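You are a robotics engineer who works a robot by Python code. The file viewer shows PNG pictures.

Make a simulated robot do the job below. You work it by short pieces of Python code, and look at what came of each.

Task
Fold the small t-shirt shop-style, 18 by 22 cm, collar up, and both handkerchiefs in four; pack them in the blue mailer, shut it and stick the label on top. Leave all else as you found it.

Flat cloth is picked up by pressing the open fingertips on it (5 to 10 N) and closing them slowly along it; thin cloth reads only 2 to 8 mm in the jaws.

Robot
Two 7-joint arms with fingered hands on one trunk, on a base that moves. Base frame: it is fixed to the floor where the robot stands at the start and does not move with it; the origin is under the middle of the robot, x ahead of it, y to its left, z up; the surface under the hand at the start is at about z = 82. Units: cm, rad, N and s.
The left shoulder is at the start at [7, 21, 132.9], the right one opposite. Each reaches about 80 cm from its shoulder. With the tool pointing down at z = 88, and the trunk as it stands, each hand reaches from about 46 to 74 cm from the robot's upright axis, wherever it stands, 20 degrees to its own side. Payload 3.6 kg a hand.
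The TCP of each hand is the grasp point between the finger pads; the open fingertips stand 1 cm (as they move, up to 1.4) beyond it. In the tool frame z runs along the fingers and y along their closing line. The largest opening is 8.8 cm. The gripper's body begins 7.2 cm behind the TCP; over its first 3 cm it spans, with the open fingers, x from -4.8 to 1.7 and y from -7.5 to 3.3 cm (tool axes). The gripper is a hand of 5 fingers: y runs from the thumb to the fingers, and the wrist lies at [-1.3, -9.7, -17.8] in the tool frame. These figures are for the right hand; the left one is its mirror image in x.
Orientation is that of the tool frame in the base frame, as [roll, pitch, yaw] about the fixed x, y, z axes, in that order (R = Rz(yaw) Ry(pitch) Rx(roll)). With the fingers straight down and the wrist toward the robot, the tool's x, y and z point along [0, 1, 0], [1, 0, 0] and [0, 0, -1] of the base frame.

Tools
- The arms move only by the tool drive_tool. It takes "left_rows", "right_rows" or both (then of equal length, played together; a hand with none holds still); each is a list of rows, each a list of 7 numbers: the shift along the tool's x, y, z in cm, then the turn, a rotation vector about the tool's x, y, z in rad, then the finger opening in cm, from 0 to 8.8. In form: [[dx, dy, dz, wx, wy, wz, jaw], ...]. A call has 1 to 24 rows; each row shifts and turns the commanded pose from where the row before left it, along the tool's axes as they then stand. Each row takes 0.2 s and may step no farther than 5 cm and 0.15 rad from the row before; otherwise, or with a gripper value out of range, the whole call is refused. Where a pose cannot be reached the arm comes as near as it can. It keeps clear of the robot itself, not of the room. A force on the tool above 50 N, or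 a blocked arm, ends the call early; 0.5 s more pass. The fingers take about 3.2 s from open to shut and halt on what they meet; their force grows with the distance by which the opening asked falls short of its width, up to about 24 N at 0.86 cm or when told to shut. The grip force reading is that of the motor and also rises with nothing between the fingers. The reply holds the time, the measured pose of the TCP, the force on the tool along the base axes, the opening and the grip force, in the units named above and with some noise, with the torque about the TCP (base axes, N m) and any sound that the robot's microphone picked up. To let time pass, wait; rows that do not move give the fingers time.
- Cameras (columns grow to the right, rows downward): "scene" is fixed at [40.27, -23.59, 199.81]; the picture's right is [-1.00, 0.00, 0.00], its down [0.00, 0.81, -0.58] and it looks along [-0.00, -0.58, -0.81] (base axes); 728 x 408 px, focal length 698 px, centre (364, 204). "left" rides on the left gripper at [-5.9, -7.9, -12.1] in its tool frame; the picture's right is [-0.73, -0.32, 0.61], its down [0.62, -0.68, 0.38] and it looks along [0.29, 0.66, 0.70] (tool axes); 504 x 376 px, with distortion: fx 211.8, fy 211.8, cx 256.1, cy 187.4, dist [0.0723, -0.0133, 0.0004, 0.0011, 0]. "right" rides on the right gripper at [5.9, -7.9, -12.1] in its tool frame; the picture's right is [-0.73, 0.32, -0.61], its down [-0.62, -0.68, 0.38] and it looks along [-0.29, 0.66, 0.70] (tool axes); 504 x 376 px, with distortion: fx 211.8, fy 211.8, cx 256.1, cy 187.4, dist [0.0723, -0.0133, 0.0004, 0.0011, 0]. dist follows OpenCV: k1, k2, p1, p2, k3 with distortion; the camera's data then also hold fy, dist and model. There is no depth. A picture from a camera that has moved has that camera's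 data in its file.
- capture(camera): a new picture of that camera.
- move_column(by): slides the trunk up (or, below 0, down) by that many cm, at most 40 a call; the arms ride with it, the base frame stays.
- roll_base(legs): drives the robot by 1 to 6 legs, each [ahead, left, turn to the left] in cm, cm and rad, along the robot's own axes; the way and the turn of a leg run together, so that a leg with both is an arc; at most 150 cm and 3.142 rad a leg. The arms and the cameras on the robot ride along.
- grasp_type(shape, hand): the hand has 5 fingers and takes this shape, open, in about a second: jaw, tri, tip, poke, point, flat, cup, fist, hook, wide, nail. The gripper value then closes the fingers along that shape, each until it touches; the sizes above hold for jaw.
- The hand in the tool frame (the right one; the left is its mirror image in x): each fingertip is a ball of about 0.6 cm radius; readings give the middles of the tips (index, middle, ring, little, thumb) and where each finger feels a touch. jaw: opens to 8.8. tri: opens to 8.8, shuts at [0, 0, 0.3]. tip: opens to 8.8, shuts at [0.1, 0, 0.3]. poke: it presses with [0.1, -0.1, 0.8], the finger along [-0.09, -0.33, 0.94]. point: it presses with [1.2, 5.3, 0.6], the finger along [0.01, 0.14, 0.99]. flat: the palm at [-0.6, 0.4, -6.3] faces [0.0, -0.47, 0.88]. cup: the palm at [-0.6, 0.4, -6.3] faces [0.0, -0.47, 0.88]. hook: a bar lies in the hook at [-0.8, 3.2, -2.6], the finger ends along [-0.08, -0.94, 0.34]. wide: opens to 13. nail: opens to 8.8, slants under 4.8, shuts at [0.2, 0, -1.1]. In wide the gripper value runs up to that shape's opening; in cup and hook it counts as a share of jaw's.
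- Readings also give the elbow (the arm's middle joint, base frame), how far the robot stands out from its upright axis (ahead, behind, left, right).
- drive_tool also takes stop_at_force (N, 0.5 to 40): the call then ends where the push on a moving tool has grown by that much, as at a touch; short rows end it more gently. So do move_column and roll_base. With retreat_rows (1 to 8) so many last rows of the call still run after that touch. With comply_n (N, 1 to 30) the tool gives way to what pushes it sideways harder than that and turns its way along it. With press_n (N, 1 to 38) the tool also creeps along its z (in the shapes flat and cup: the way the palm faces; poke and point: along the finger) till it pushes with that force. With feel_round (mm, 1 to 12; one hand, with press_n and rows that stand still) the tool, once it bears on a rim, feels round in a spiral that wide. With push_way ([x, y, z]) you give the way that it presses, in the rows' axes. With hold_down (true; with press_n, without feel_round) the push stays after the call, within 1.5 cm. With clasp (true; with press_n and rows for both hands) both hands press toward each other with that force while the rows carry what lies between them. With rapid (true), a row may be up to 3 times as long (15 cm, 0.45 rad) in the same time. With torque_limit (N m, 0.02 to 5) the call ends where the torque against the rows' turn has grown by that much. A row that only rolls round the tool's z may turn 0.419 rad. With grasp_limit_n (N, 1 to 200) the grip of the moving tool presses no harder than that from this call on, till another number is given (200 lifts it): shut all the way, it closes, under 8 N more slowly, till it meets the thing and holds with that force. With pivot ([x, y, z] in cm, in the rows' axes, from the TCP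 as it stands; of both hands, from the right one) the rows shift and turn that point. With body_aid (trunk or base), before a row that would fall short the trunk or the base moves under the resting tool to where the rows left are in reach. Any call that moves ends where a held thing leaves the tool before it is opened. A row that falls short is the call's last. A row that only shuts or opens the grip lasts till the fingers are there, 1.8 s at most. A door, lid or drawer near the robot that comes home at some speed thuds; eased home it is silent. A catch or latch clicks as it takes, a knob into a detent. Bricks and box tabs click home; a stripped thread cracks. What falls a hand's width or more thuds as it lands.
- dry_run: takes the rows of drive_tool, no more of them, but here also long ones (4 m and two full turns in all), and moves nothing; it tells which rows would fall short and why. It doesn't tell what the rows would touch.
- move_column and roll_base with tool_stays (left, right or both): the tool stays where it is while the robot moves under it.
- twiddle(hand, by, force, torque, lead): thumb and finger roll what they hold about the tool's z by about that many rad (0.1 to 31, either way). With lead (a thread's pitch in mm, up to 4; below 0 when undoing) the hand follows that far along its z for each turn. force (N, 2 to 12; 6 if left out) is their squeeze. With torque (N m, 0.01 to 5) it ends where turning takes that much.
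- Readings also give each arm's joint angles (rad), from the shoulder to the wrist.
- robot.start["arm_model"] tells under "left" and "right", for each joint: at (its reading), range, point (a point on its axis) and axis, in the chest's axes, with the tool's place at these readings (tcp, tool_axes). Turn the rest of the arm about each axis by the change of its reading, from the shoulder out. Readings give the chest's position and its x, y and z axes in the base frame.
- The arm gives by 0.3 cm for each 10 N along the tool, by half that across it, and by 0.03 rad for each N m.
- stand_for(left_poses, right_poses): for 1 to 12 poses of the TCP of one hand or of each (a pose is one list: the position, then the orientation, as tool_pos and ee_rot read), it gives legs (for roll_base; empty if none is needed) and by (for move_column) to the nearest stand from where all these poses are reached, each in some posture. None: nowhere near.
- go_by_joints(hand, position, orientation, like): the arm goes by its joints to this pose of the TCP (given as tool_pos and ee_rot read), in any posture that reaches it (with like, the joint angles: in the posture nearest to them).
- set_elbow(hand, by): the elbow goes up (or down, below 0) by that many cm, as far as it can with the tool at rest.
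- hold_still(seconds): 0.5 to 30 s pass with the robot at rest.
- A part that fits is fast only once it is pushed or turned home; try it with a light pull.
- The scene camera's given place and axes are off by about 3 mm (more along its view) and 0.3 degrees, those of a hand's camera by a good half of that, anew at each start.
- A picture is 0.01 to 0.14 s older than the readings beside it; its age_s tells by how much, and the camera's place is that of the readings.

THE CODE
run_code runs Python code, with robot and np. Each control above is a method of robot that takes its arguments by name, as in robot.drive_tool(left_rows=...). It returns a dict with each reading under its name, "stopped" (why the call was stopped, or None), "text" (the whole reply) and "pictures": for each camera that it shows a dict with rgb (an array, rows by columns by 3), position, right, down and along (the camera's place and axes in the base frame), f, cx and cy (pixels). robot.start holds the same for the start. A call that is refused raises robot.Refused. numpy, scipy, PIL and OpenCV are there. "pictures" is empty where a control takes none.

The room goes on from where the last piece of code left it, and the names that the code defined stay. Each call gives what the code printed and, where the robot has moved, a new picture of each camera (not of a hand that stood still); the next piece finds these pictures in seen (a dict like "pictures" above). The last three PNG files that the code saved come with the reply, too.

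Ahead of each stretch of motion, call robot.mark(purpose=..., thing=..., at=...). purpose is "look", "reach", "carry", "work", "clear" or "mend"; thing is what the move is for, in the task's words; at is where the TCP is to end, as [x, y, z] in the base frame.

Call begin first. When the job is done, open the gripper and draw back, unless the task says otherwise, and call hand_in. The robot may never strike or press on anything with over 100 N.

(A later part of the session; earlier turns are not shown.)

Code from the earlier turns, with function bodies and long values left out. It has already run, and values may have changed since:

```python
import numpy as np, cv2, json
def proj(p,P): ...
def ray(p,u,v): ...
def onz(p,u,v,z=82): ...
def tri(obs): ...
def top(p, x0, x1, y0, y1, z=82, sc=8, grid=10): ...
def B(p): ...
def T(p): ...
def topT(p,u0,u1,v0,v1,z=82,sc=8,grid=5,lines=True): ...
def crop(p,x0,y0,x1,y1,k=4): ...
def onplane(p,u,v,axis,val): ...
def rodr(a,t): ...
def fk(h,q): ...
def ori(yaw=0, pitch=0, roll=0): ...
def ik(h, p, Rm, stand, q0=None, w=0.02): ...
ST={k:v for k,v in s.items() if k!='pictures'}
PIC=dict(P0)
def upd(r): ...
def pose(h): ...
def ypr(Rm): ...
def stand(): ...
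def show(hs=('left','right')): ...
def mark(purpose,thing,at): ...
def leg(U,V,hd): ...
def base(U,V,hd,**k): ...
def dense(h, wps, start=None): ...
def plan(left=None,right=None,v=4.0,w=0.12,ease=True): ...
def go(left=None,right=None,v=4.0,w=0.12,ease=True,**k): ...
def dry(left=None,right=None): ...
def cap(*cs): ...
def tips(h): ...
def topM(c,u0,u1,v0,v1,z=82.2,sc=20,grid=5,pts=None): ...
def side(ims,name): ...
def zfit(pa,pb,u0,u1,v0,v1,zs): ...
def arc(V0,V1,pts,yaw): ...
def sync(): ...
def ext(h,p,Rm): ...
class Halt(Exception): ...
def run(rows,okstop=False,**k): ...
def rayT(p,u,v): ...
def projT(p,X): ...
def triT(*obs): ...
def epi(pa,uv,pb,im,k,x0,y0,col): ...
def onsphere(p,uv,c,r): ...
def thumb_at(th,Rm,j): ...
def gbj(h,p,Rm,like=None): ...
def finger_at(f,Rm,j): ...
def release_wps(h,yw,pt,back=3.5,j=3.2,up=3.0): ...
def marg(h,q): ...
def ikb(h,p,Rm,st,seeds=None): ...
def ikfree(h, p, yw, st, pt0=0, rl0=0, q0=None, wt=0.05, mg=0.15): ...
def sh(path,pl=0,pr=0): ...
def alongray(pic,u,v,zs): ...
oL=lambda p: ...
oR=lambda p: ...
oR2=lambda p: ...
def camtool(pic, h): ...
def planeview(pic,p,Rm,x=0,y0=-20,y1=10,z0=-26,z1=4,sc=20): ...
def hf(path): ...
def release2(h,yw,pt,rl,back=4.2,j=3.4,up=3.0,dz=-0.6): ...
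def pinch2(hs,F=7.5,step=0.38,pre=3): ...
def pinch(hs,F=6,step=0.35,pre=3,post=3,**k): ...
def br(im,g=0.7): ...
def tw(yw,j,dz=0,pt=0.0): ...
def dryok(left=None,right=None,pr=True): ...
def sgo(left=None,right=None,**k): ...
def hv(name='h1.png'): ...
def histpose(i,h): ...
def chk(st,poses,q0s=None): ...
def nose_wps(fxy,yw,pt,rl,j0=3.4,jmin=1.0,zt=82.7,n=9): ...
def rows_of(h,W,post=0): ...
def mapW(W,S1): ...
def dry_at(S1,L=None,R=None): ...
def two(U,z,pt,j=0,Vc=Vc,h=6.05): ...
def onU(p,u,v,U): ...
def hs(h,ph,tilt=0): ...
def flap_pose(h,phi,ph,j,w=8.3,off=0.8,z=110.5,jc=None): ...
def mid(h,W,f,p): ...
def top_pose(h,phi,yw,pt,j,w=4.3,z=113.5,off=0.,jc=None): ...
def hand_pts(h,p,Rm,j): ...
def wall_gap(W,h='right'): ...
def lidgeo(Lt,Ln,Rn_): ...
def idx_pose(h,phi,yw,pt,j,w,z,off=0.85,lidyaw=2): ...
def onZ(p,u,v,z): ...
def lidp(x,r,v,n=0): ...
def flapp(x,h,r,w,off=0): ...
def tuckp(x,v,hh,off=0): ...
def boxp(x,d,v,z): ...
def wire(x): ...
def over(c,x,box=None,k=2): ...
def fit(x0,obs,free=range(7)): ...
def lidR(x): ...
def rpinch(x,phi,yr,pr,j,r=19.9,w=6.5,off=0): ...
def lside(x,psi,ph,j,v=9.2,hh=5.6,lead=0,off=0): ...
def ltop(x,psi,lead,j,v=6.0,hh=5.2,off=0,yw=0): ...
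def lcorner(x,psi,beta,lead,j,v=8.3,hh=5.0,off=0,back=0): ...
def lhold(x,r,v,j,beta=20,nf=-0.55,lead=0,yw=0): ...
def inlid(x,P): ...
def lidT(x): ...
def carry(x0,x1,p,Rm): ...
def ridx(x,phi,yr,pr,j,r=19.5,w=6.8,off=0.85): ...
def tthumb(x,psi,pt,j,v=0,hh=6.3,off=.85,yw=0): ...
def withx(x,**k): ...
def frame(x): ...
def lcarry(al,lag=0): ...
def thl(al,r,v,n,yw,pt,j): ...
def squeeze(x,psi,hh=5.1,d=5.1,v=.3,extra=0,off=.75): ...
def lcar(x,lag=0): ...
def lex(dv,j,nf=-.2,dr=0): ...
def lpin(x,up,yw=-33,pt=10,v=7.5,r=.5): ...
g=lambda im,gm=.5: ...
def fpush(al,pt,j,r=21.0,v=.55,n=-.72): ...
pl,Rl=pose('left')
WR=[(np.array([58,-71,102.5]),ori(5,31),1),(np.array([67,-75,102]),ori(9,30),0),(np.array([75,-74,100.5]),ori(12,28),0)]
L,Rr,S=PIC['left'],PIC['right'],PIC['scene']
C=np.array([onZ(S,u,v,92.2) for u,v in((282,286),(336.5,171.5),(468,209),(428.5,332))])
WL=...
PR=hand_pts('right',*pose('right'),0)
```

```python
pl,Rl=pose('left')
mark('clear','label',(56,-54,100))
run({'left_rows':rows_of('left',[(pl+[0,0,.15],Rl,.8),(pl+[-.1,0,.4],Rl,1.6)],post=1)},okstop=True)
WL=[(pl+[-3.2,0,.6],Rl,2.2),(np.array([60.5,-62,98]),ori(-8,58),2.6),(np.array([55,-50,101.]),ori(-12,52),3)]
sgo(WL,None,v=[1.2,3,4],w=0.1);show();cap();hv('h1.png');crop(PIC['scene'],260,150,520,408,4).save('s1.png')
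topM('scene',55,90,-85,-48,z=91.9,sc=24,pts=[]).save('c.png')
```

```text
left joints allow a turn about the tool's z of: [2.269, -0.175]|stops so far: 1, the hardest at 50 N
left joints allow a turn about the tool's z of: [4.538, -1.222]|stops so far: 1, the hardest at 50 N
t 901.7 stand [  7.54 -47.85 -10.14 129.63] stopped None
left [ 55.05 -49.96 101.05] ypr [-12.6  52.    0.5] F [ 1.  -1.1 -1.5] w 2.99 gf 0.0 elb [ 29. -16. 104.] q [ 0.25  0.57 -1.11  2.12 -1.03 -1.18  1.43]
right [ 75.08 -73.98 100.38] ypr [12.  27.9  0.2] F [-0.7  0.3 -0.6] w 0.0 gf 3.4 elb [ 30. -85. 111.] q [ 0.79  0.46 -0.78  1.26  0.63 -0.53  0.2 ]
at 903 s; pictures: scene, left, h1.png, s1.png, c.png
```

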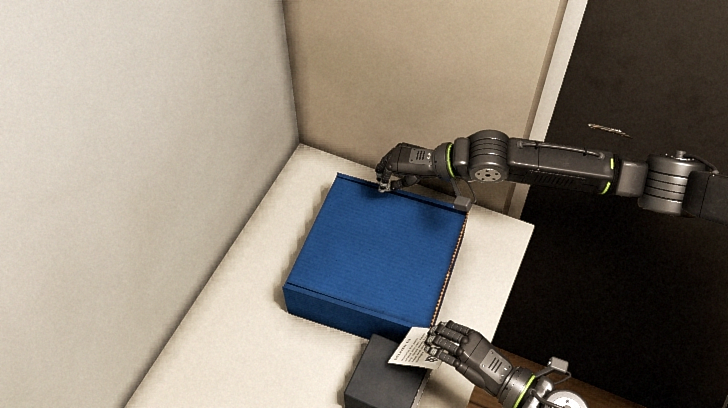

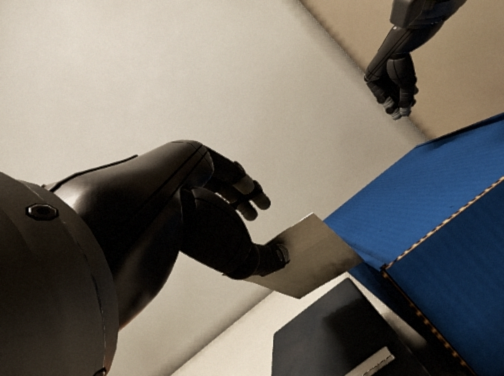

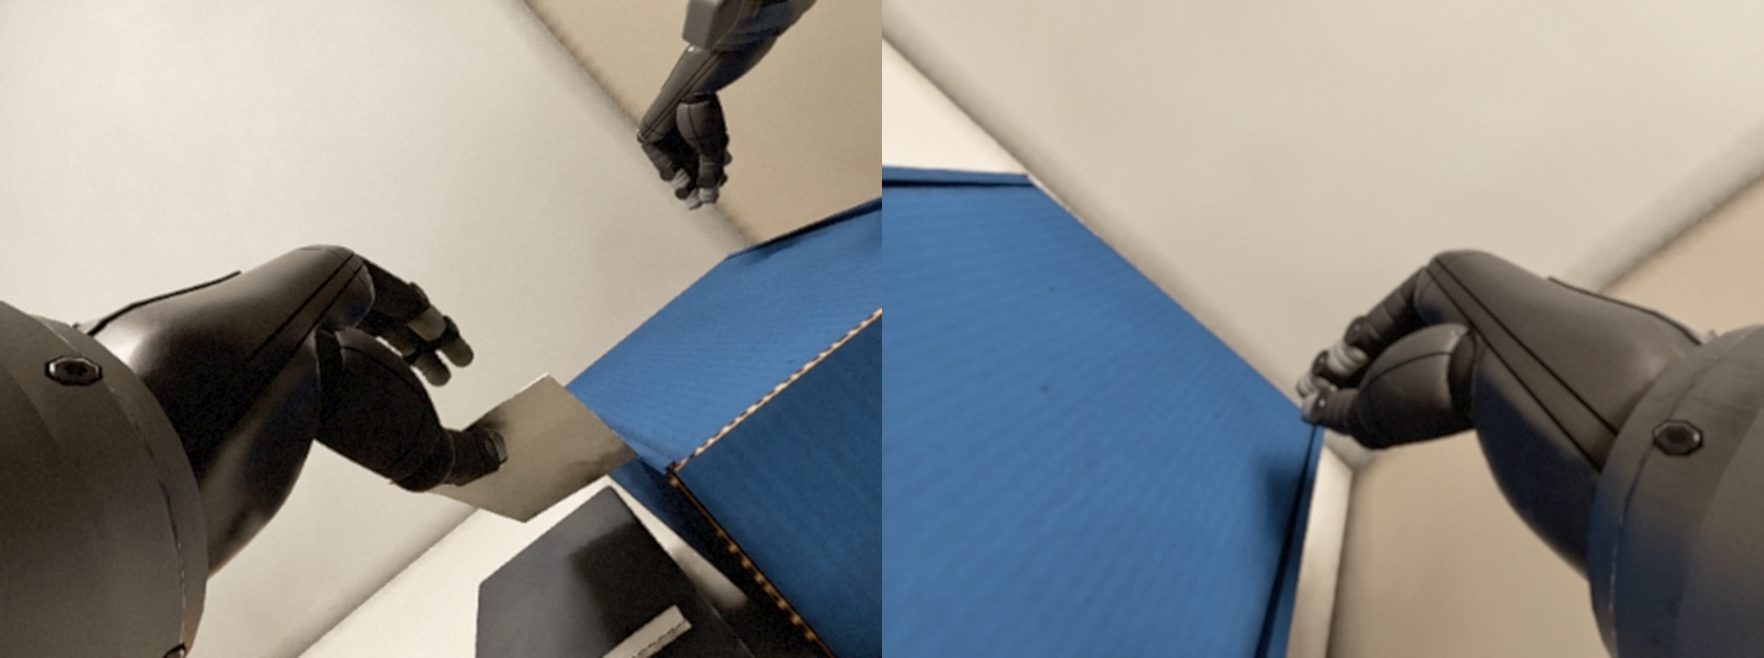

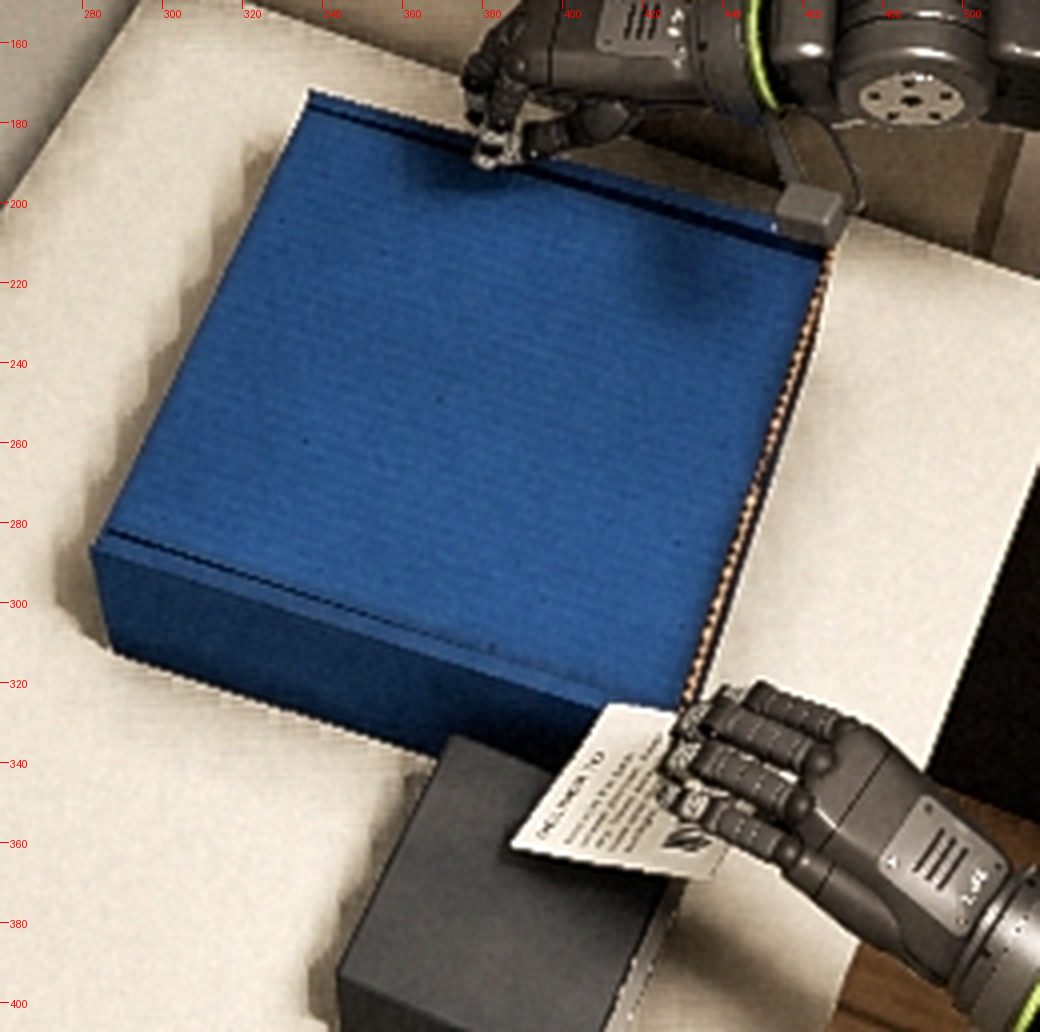

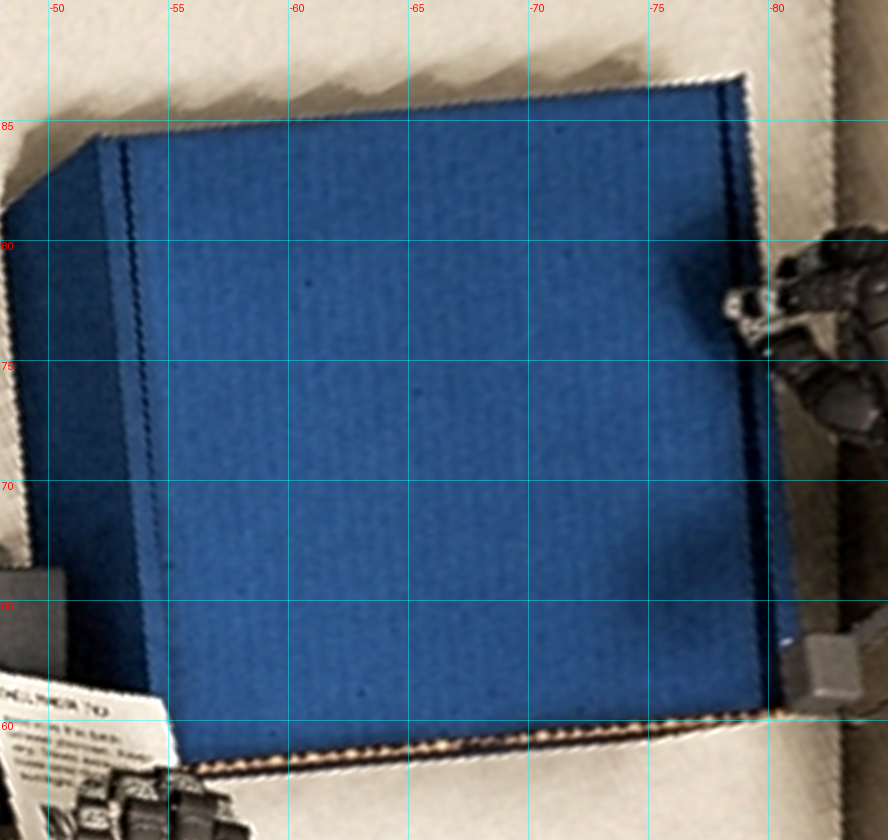

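```python
L,Rr,S=PIC['left'],PIC['right'],PIC['scene']
for k,o in {'farR':[(L,364,261),(S,411,325)],'farL':[(L,300,298),(S,386.5,361)]}.items(): print(k,*triT(*o))
print(tips('left').round(1))
def spheres(h,p,Rm,j):
    m=-1 if h=='left' else 1
    S_=[([.5,j/2+.6,.3],.7),([-.9,j/2+.6,.3],.7),([-2.3,j/2+.6,0],.7),([-3.6,j/2+.8,-1],.7),([0,-j/2-.7,.3],.7),([0,-2.6-j*.25,-3],1.3),([0,-3.8-j*.2,-5.5],1.7),([5.9,-7.9,-12.1],2.2),([-1.3,-9.7,-17.8],4.8),([-1.3,-5.5,-12.5],3.6),([-1.3,-2,-9],3.4),([3.5,-8,-14],1.0)]
    for x_ in(1,-1.3,-3.6): S_+=[([x_,2.7+j*.22,-3.6],1.0),([x_,2.2,-7.5],1.2)]
    return np.array([p+Rm@(np.array(c)*[m,1,1]) for c,r in S_]),np.array([r for c,r in S_])
def hgap(a,b):
    A,ra=spheres('left',*a);B_,rb=spheres('right',*b);D=np.linalg.norm(A[:,None]-B_[None],axis=2)-ra[:,None]-rb[None];i=np.unravel_index(D.argmin(),D.shape);return round(D.min(),1),i
for lw in((np.array([68.7,-66.8,94.6]),ori(-5.6,60),0),(np.array([67.7,-66.8,94.3]),ori(-5.6,62),0)):
  for yw,pt in((10,10),(20,5),(30,10),(45,15),(45,25),(60,20),(0,0)):
    rw=(np.array([lw[0][0]+8.3,-66.3,92.6]),ori(yw,pt),0)
    q,e,pts=ik('right',rw[0],rw[1],stand(),np.array(ST['right_joint angles']))
    print(yw,pt,hgap(lw,rw),'ik',round(e,2),q.round(2),pts[3].round(0),pts[5].round(0))
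```

```text
farR [ 60.92 -54.31  92.64] [0.06, 0.06]
farL [ 62.14 -46.9   92.79] [0.18, 0.18]
[[ 56.4 -50.8 102.5]
 [ 56.7 -49.4 102.5]
 [ 56.8 -48.  102.7]
 [ 56.4 -46.7 103.5]
 [ 53.9 -49.7  99.1]]
10 10 (np.float64(0.5), (np.int64(17), np.int64(7))) ik 0.0 [ 0.86 -0.08 -0.25  0.7   0.28 -0.74 -0.19] [ 36. -71. 112.] [ 65. -70. 108.]
20 5 (np.float64(1.4), (np.int64(17), np.int64(7))) ik 0.0 [ 1.03 -0.14 -0.02  0.38  0.32 -0.77 -0.58] [ 39. -70. 117.] [ 67. -71. 109.]
30 10 (np.float64(0.3), (np.int64(15), np.int64(7))) ik 0.01 [ 1.11 -0.12  0.22  0.21  0.44 -0.73 -1.02] [ 39. -72. 119.] [ 67. -74. 108.]
45 15 (np.float64(0.3), (np.int64(13), np.int64(7))) ik 1.55 [ 1.1  -0.08  0.36  0.19  0.57 -0.86 -1.42] [ 39. -73. 118.] [ 66. -76. 108.]
45 25 (np.float64(0.3), (np.int64(13), np.int64(7))) ik 1.35 [ 1.06 -0.06  0.42  0.19  0.79 -0.87 -1.63] [ 38. -74. 117.] [ 65. -78. 105.]
60 20 (np.float64(3.1), (np.int64(12), np.int64(7))) ik 3.86 [ 1.1  -0.05  0.33  0.19  0.73 -1.02 -1.67] [ 39. -74. 118.] [ 66. -78. 107.]
0 0 (np.float64(2.6), (np.int64(1), np.int64(6))) ik 0.0 [ 1.06 -0.19 -0.08  0.35 -0.05 -0.78  0.04] [ 39. -69. 118.] [ 67. -68. 110.]
10 10 (np.float64(1.0), (np.int64(17), np.int64(7))) ik 0.0 [ 0.8  -0.05 -0.31  0.81  0.29 -0.78 -0.14] [ 35. -71. 110.] [ 64. -70. 108.]
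20 5 (np.float64(1.9), (np.int64(17), np.int64(7))) ik 0.0 [ 0.93 -0.09 -0.19  0.6   0.41 -0.85 -0.47] [ 37. -71. 114.] [ 66. -71. 109.]
30 10 (np.float64(0.8), (np.int64(15), np.int64(7))) ik 0.0 [ 0.94 -0.07 -0.11  0.55  0.62 -0.84 -0.83] [ 37. -72. 114.] [ 66. -74. 108.]
45 15 (np.float64(0.7), (np.int64(13), np.int64(7))) ik 0.82 [ 1.1  -0.08  0.33  0.19  0.61 -0.89 -1.42] [ 39. -73. 118.] [ 66. -77. 107.]
45 25 (np.float64(0.4), (np.int64(13), np.int64(7))) ik 0.63 [ 1.06 -0.05  0.39  0.19  0.82 -0.89 -1.63] [ 38. -74. 117.] [ 65. -78. 105.]
60 20 (np.float64(3.3), (np.int64(12), np.int64(7))) ik 3.16 [ 1.09 -0.04  0.32  0.19  0.74 -1.04 -1.67] [ 39. -74. 118.] [ 66. -79. 107.]
0 0 (np.float64(2.8), (np.int64(1), np.int64(6))) ik 0.0 [ 0.95 -0.14 -0.24  0.58  0.06 -0.89  0.09] [ 37. -69. 114.] [ 66. -68. 110.]
at 903 s; pictures: none, as the robot has not moved
```

```python
pl,Rl=pose('left')
WL=[(pl+[-.3,0,1.2],ori(-11,58),1.2),(np.array([58,-54.5,101.8]),ori(-7,65),0),(np.array([67.8,-66.3,101.0]),ori(0,68),0)]
WR=[(np.array([75.2,-73.7,100.3]),ori(12,23),0),(np.array([75.8,-73.5,100.2]),ori(12,15),0),(np.array([77,-73.5,100]),ori(12,6),0)]
chk(stand(),{'left':[w[:2] for w in WL]+[(np.array([66.6,-67,94.6]),ori(0,60))],'right':[w[:2] for w in WR]});print([hgap(a,b)[0] for a,b in zip(WL,WR)])
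mark('mend','label',WL[-1][0])
sgo(WL,WR,v=[.5,1.8,3],w=0.1,grasp_limit_n=8);show();cap();hv('h1.png');crop(PIC['scene'],260,150,520,408,4).save('s1.png')
```

```text
l [ 55. -50. 102.] e 0.0 q [-0.13  0.26 -0.69  2.08 -1.32 -0.73  1.31] mg 0.44 4 elb [ 17. -22.  99.] wr [ 35. -45. 103.]
l [ 58. -54. 102.] e 0.0 q [ 0.04  0.14 -0.79  1.79 -1.59 -0.86  1.55] mg 0.54 2 elb [ 22. -27.  99.] wr [ 38. -51. 101.]
l [ 68. -66. 101.] e 0.0 q [ 0.54 -0.26 -0.89  0.89 -1.68 -1.1   1.88] mg 0.14 2 elb [ 32. -41. 106.] wr [ 48. -65.  99.]
l [ 67. -67.  95.] e 0.0 q [ 0.54 -0.33 -0.91  0.68 -1.62 -1.1   1.98] mg 0.07 2 elb [ 32. -43. 106.] wr [ 46. -66.  95.]
r [ 75. -74. 100.] e 0.0 q [ 0.69  0.16 -0.25  1.19  0.54 -0.81 -0.28] mg 0.56 2 elb [ 31. -77. 108.] wr [ 60. -78. 113.]
r [ 76. -74. 100.] e 0.0 q [ 0.8   0.14 -0.3   1.07  0.51 -0.93 -0.24] mg 0.49 6 elb [ 33. -77. 110.] wr [ 62. -78. 115.]
r [ 77. -74. 100.] e 0.0 q [ 0.97  0.06 -0.26  0.8   0.45 -1.01 -0.29] mg 0.4 6 elb [ 37. -75. 115.] wr [ 66. -77. 117.]
[np.float64(18.6), np.float64(14.2), np.float64(3.7)]
left joints allow a turn about the tool's z of: [3.491, -0.175]|right joints allow a turn about the tool's z of: [1.222, -0.349]|stops so far: 1, the hardest at 50 N
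t 906.2 stand [  7.54 -47.84 -10.14 129.62] stopped None
left [ 67.73 -66.25 101.04] ypr [ 0. 68. -0.] F [ 0.4 -0.4 -1.6] w 0.9 gf 8.4 elb [ 36. -39. 106.] q [ 0.65 -0.14 -1.2   0.97 -1.35 -1.27  1.85]
right [ 76.97 -73.57 100.03] ypr [12.1  6.2 -0.1] F [-0.6 -0.1 -0.6] w 0.0 gf 3.1 elb [ 37. -81. 117.] q [ 1.07  0.28 -0.87  0.87  0.85 -0.88  0.01]
at 907 s; pictures: scene, right, left, h1.png, s1.png
```

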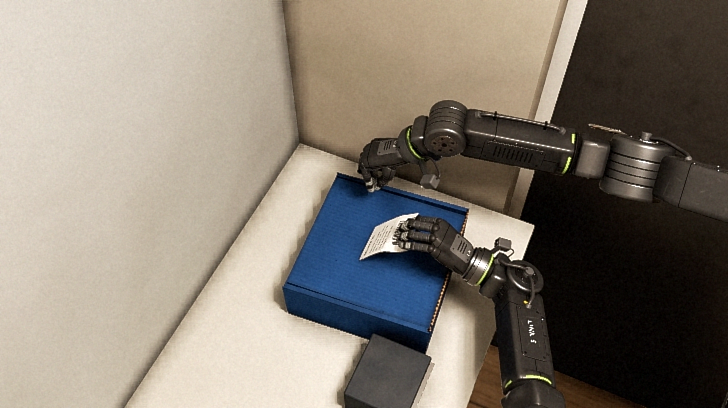

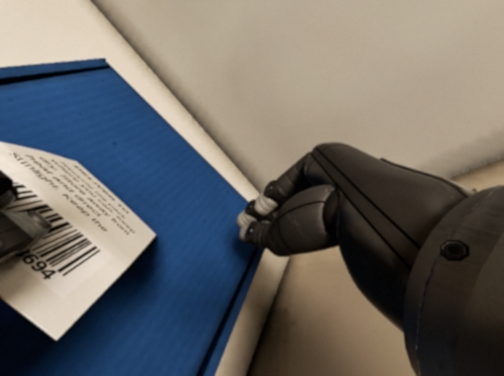

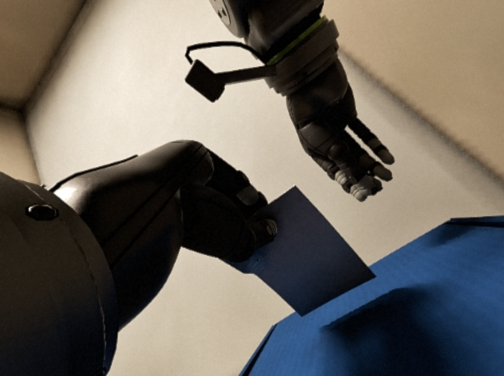

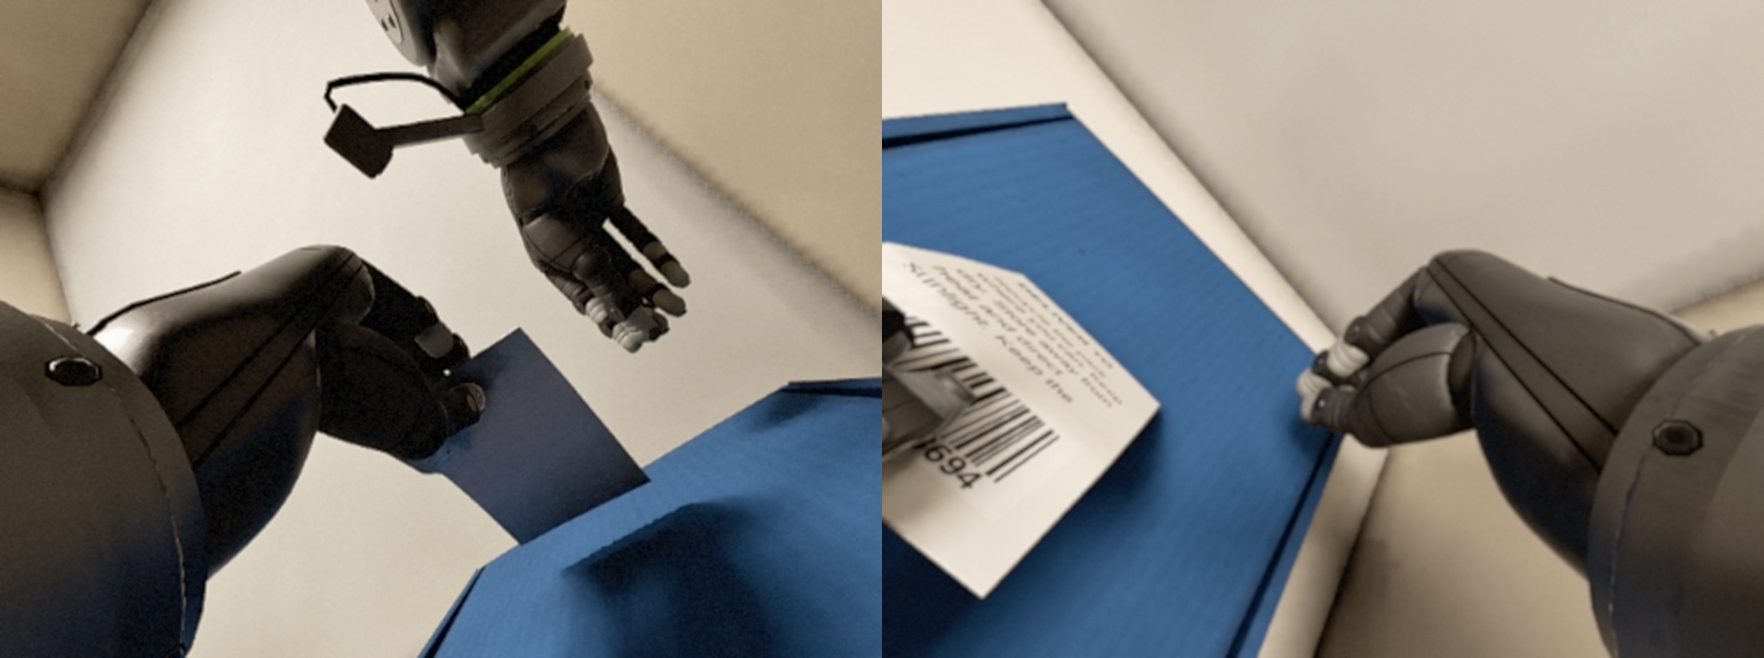

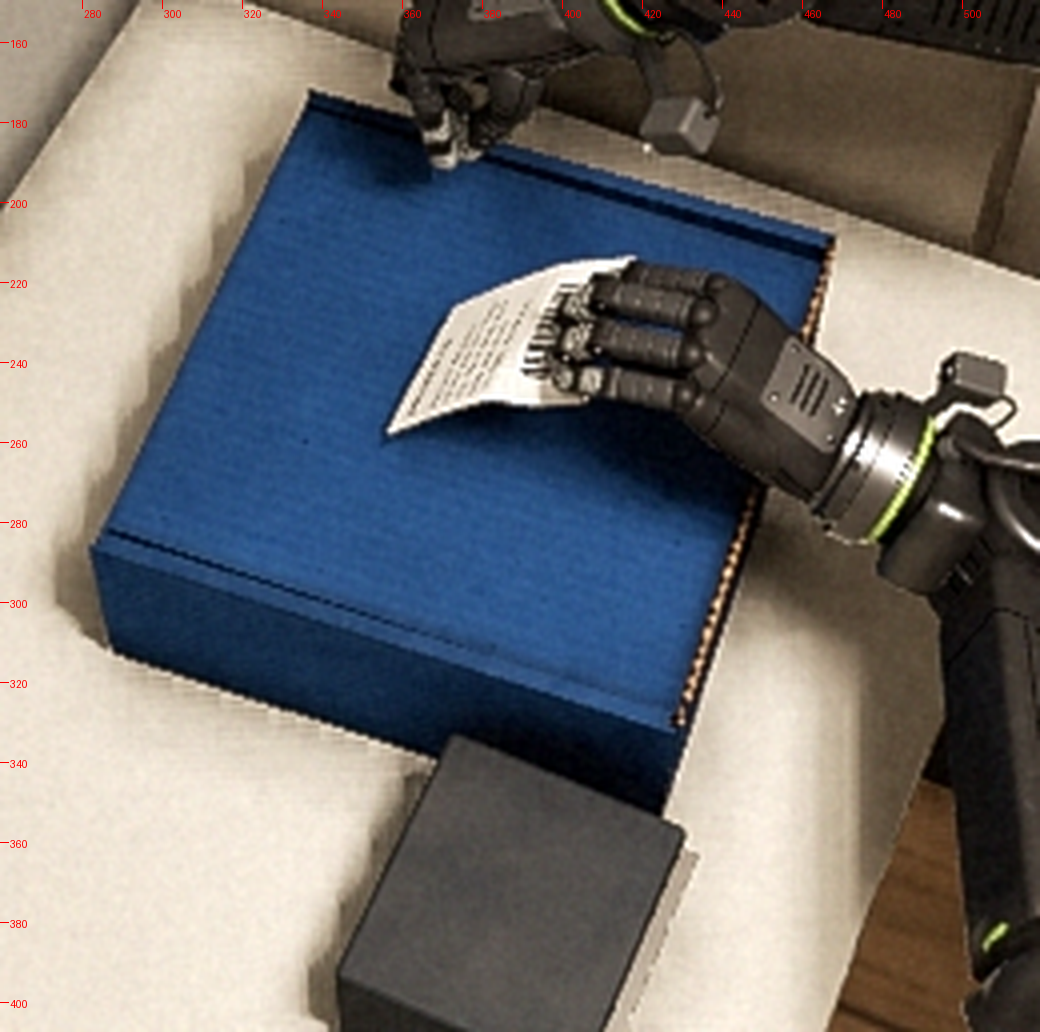

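```python
L,Rr,S=PIC['left'],PIC['right'],PIC['scene']
for k,o in {'farR':[(L,372,275.5),(Rr,159,232)],'farL':[(L,298,311),(Rr,80,156)],'farL_s':[(L,298,311),(S,356,258)],'nearR':[(L,297,187),(Rr,56,341)]}.items(): print(k,*triT(*o))
print(tips('left').round(1))
```

```text
farR [ 75.24 -69.38  93.76] [0.1, 0.1]
farL [ 74.99 -61.78  94.25] [0.05, 0.05]
farL_s [ 74.6  -61.71  94.21] [0.21, 0.21]
nearR [ 67.36 -70.05 101.78] [0.04, 0.04]
[[ 68.2 -66.7 101.6]
 [ 68.3 -65.5 101.8]
 [ 68.  -64.  101.7]
 [ 67.1 -62.7 102.2]
 [ 67.7 -66.4 100.9]]
at 907 s; pictures: none, as the robot has not moved
```

```python
WL=[(np.array([69.4,-66.8,99.7]),ori(1,68),0),(np.array([68.3,-66.9,97.2]),ori(1,65),0),(np.array([67.0,-67.0,94.7]),ori(1,61),0)]
WR=[(np.array([77,-73,99.7]),ori(12,6),0),(np.array([76.6,-70.5,98]),ori(10,5),0),(np.array([75.4,-66.3,94.8]),ori(8,4),0)]
print([hgap(a,b)[0] for a,b in zip(WL,WR)])
mark('carry','label',WL[-1][0])
sgo(WL,WR,v=[1.2,1.2,1.5],w=0.08,stop_at_force=7,okstop=True);show();cap();hv('h1.png');crop(PIC['scene'],260,150,520,408,4).save('s1.png')
```

```text
[np.float64(4.0), np.float64(4.6), np.float64(3.6)]
left joints allow a turn about the tool's z of: [2.618, 0.0]|right joints allow a turn about the tool's z of: [1.047, -0.524]|stops so far: 1, the hardest at 50 N
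t 912.6 stand [  7.54 -47.85 -10.14 129.62] stopped None
left [ 67.14 -67.05  94.69] ypr [ 1.4 61.  -0.4] F [ 1.3  0.1 -0.5] w 0.48 gf 8.4 elb [ 35. -42. 108.] q [ 0.7  -0.25 -1.37  0.69 -1.14 -1.31  2.02]
right [ 75.37 -66.22  94.81] ypr [7.9 3.7 0. ] F [-0.1 -0.4 -0.6] w 0.0 gf 3.4 elb [ 37. -78. 115.] q [ 1.01  0.17 -0.98  0.89  0.64 -0.86  0.32]
at 914 s; pictures: scene, right, left, h1.png, s1.png
```

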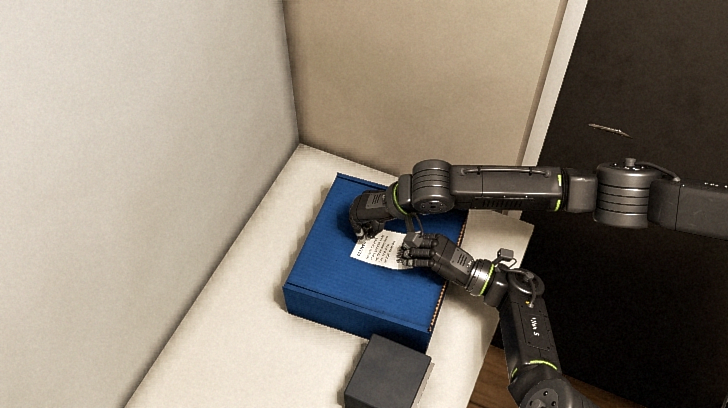

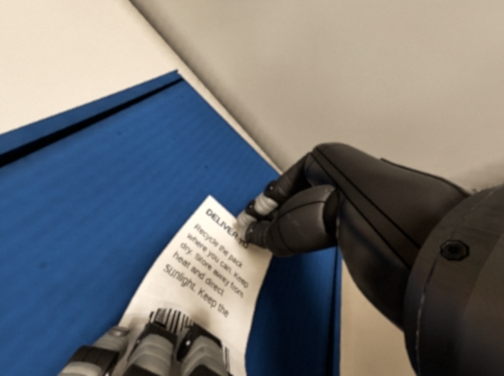

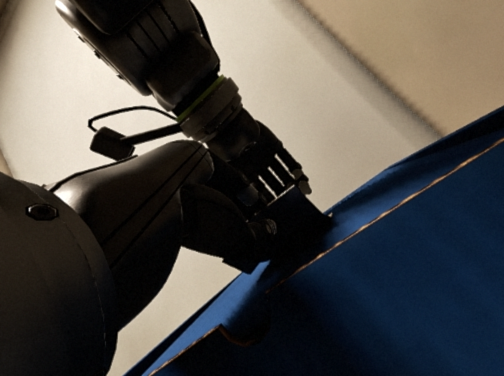

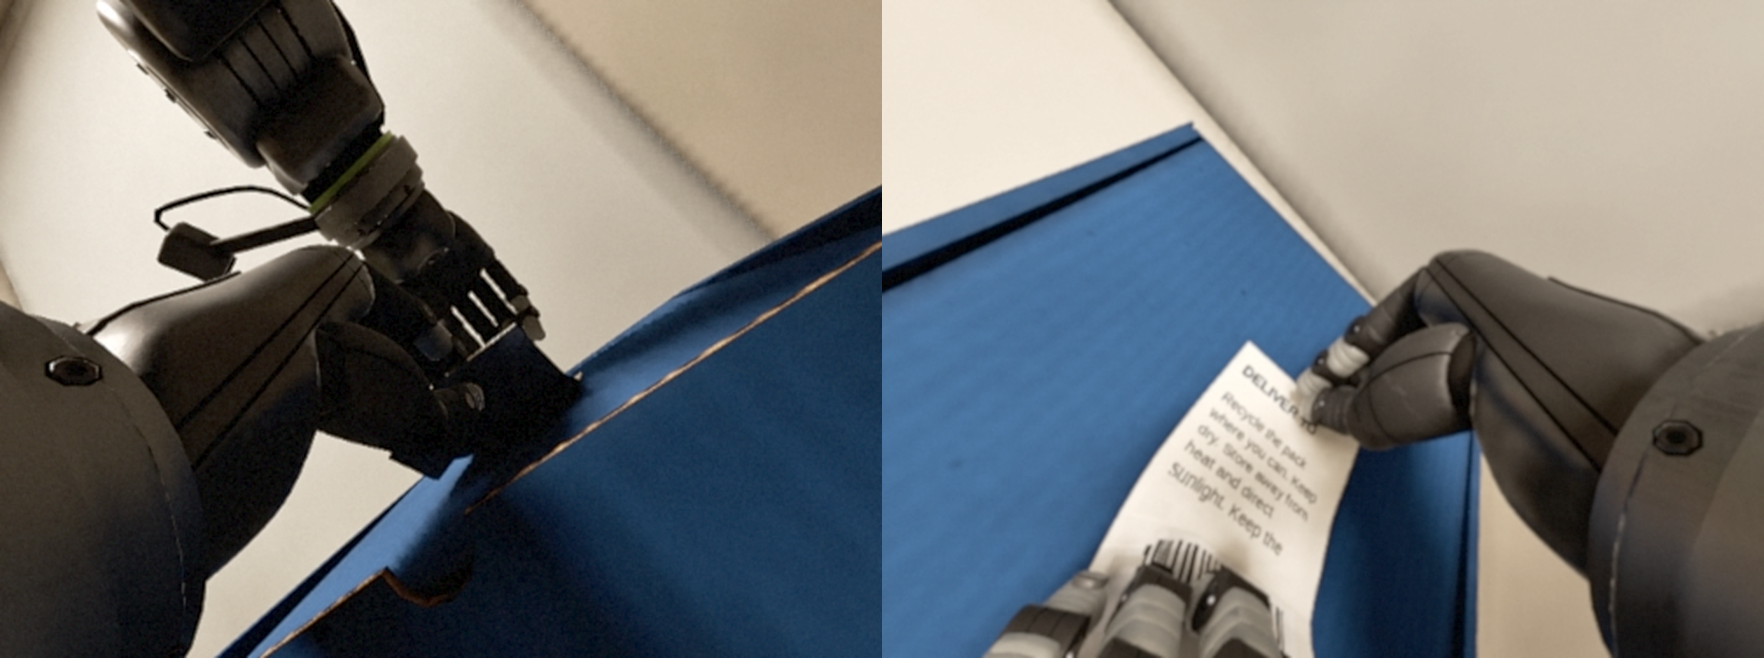

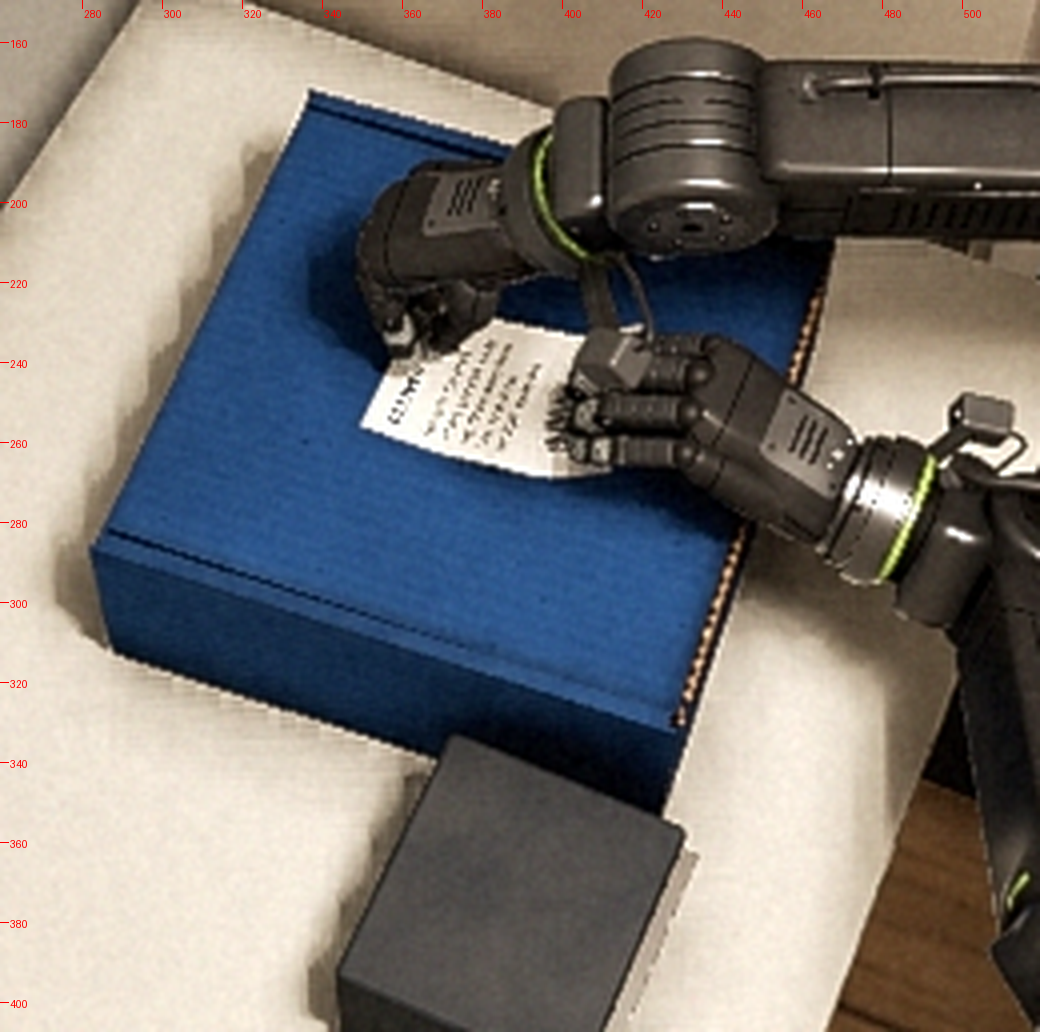

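```python
L,Rr,S=PIC['left'],PIC['right'],PIC['scene']
print(triT((Rr,209,195),(S,349,255.5)),onZ(Rr,209,195,92.0),onZ(Rr,271,258,92.0));print(tips('right').round(1))
pr,Rr_=pose('right');pw=Rr_.T@np.array([0,0,-1.])
mark('work','label',(74.9,-65.7,92.9))
run({'right_rows':rows_of('right',[(pr+[-.4,.4,-.8],Rr_,0),(pr+[-.5,.5,-1.5],Rr_,0)],post=8)},press_n=7,push_way=[float(v) for v in pw],hold_down=True,okstop=True)
show();print([l for l in ST['text'].split('\n') if 'touch' in l or 'sound' in l]);print(tips('right').round(1));cap();hv('h1.png')
```

```text
(array([ 76.41, -62.48,  92.62]), [0.21, 0.21]) [ 77.1 -62.7  92. ] [ 76.9 -70.5  92. ]
[[ 75.6 -65.5  94.4]
 [ 75.8 -67.2  94.6]
 [ 75.8 -68.4  94.9]
 [ 76.1 -69.6  95.8]
 [ 75.  -66.4  94.6]]
right joints allow a turn about the tool's z of: [1.047, -0.524]|stops so far: 1, the hardest at 50 N
t 916.5 stand [  7.54 -47.84 -10.14 129.62] stopped None
left [ 67.08 -67.02  94.7 ] ypr [ 1.4 61.  -0.4] F [ 0.7 -0.  -1.3] w 0.44 gf 7.8 elb [ 35. -42. 108.] q [ 0.7  -0.25 -1.37  0.68 -1.14 -1.3   2.02]
right [ 74.96 -65.69  93.23] ypr [7.9 3.9 0. ] F [-0.1 -0.   7. ] w 0.0 gf 7.8 elb [ 36. -77. 114.] q [ 0.98  0.15 -0.98  0.87  0.62 -0.83  0.33]
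['left_touch: [[-0.39, 0.25, 0.2], [0.99, 0.22, 0.23], -, -, [-0.09, 0.28, 0.1]]']
[[ 75.1 -65.1  93. ]
 [ 75.3 -66.6  92.9]
 [ 75.4 -67.9  93.3]
 [ 75.7 -69.1  94.2]
 [ 74.8 -66.   93. ]]
at 917 s; pictures: scene, right, h1.png
```

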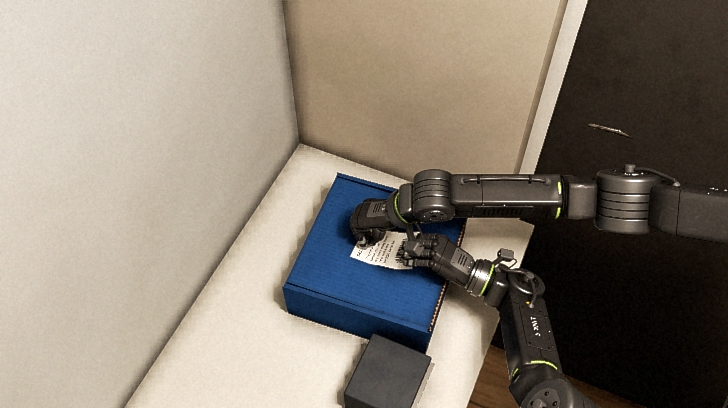

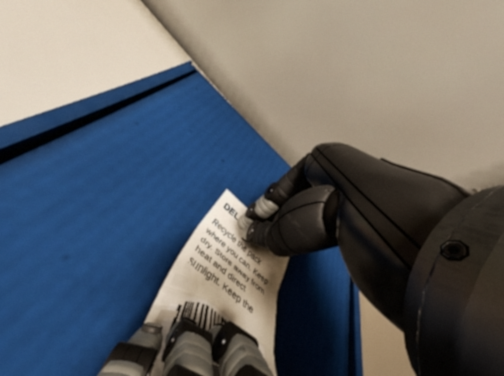

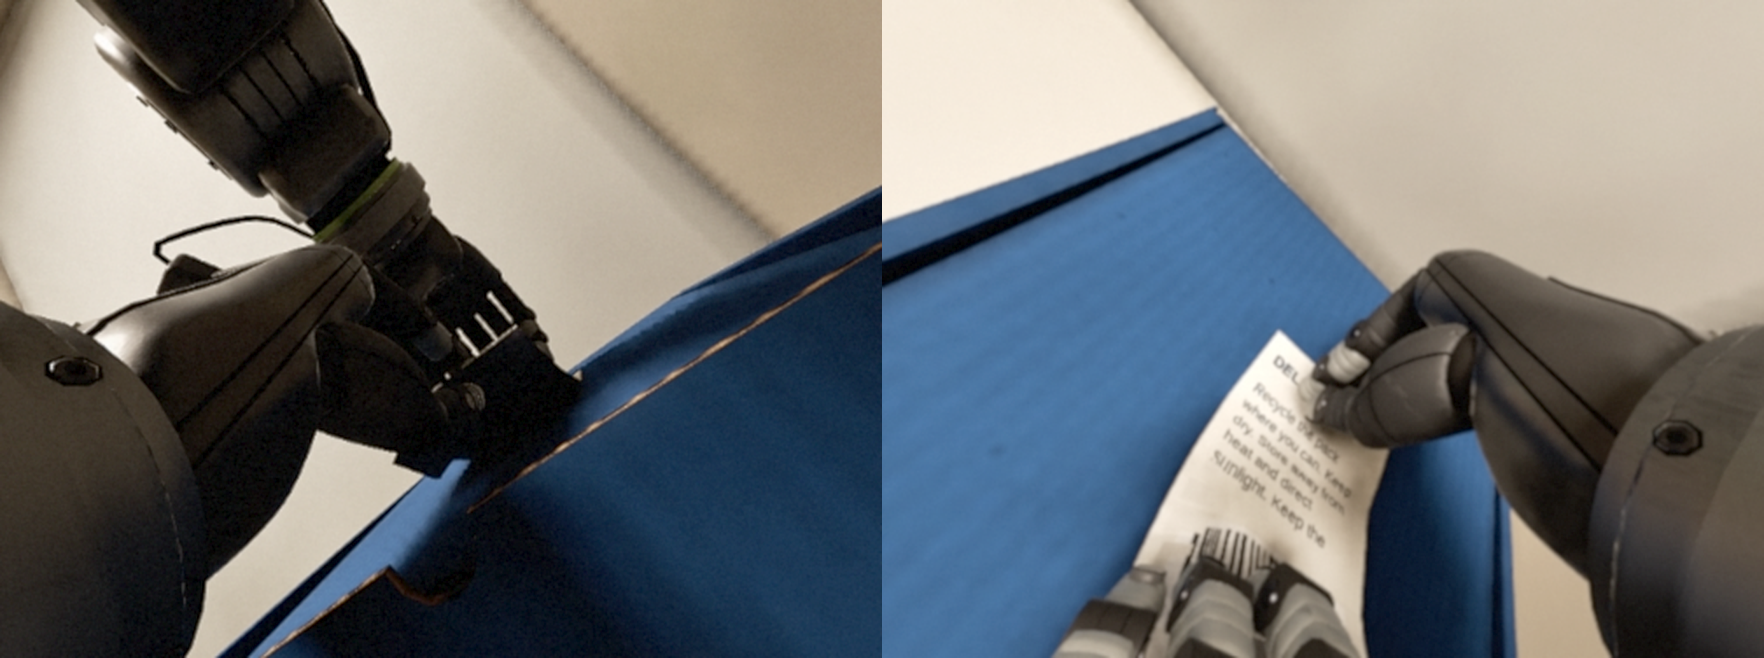

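```python
pl,Rl=pose('left')
mark('clear','label',pl+[-3.5,0,.3])
run({'left_rows':rows_of('left',[(pl+[0,0,.1],Rl,1.2),(pl+[-.1,0,.25],Rl,2.0)],post=1)},okstop=True)
show(('left',))
sgo([(pl+[-3.5,-.1,.4],Rl,2.2)],None,v=.5,stop_at_force=8,okstop=True);show();print([l for l in ST['text'].split('\n') if 'touch' in l or 'sound' in l]);cap();hv('h1.png');crop(PIC['scene'],300,180,480,320,6).save('s1.png')
```

```text
left joints allow a turn about the tool's z of: [2.443, 0.0]|stops so far: 1, the hardest at 50 N
t 917.7 stand [  7.54 -47.85 -10.14 129.62] stopped None
left [ 66.97 -67.01  94.96] ypr [ 1.4 61.  -0.4] F [ 1.9 -1.  -1.9] w 2.05 gf 0.0 elb [ 36. -42. 108.] q [ 0.7  -0.24 -1.37  0.71 -1.14 -1.31  2.  ]
left joints allow a turn about the tool's z of: [2.618, 0.0]|stops so far: 1, the hardest at 50 N
t 919.9 stand [  7.54 -47.85 -10.14 129.62] stopped None
left [ 63.57 -67.16  95.12] ypr [ 1.3 61.  -0.4] F [ 0.5 -0.9 -1.2] w 2.02 gf 0.0 elb [ 35. -40. 106.] q [ 0.64 -0.19 -1.38  0.89 -1.16 -1.39  1.91]
right [ 74.92 -65.7   93.24] ypr [7.9 3.9 0. ] F [-0.3 -0.3  7.2] w 0.0 gf 8.0 elb [ 36. -77. 114.] q [ 0.98  0.15 -0.98  0.87  0.62 -0.83  0.33]
['right_touch: [-, -, -, -, [0.0, -0.15, 0.65]]']
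at 920 s; pictures: scene, left, h1.png, s1.png
```

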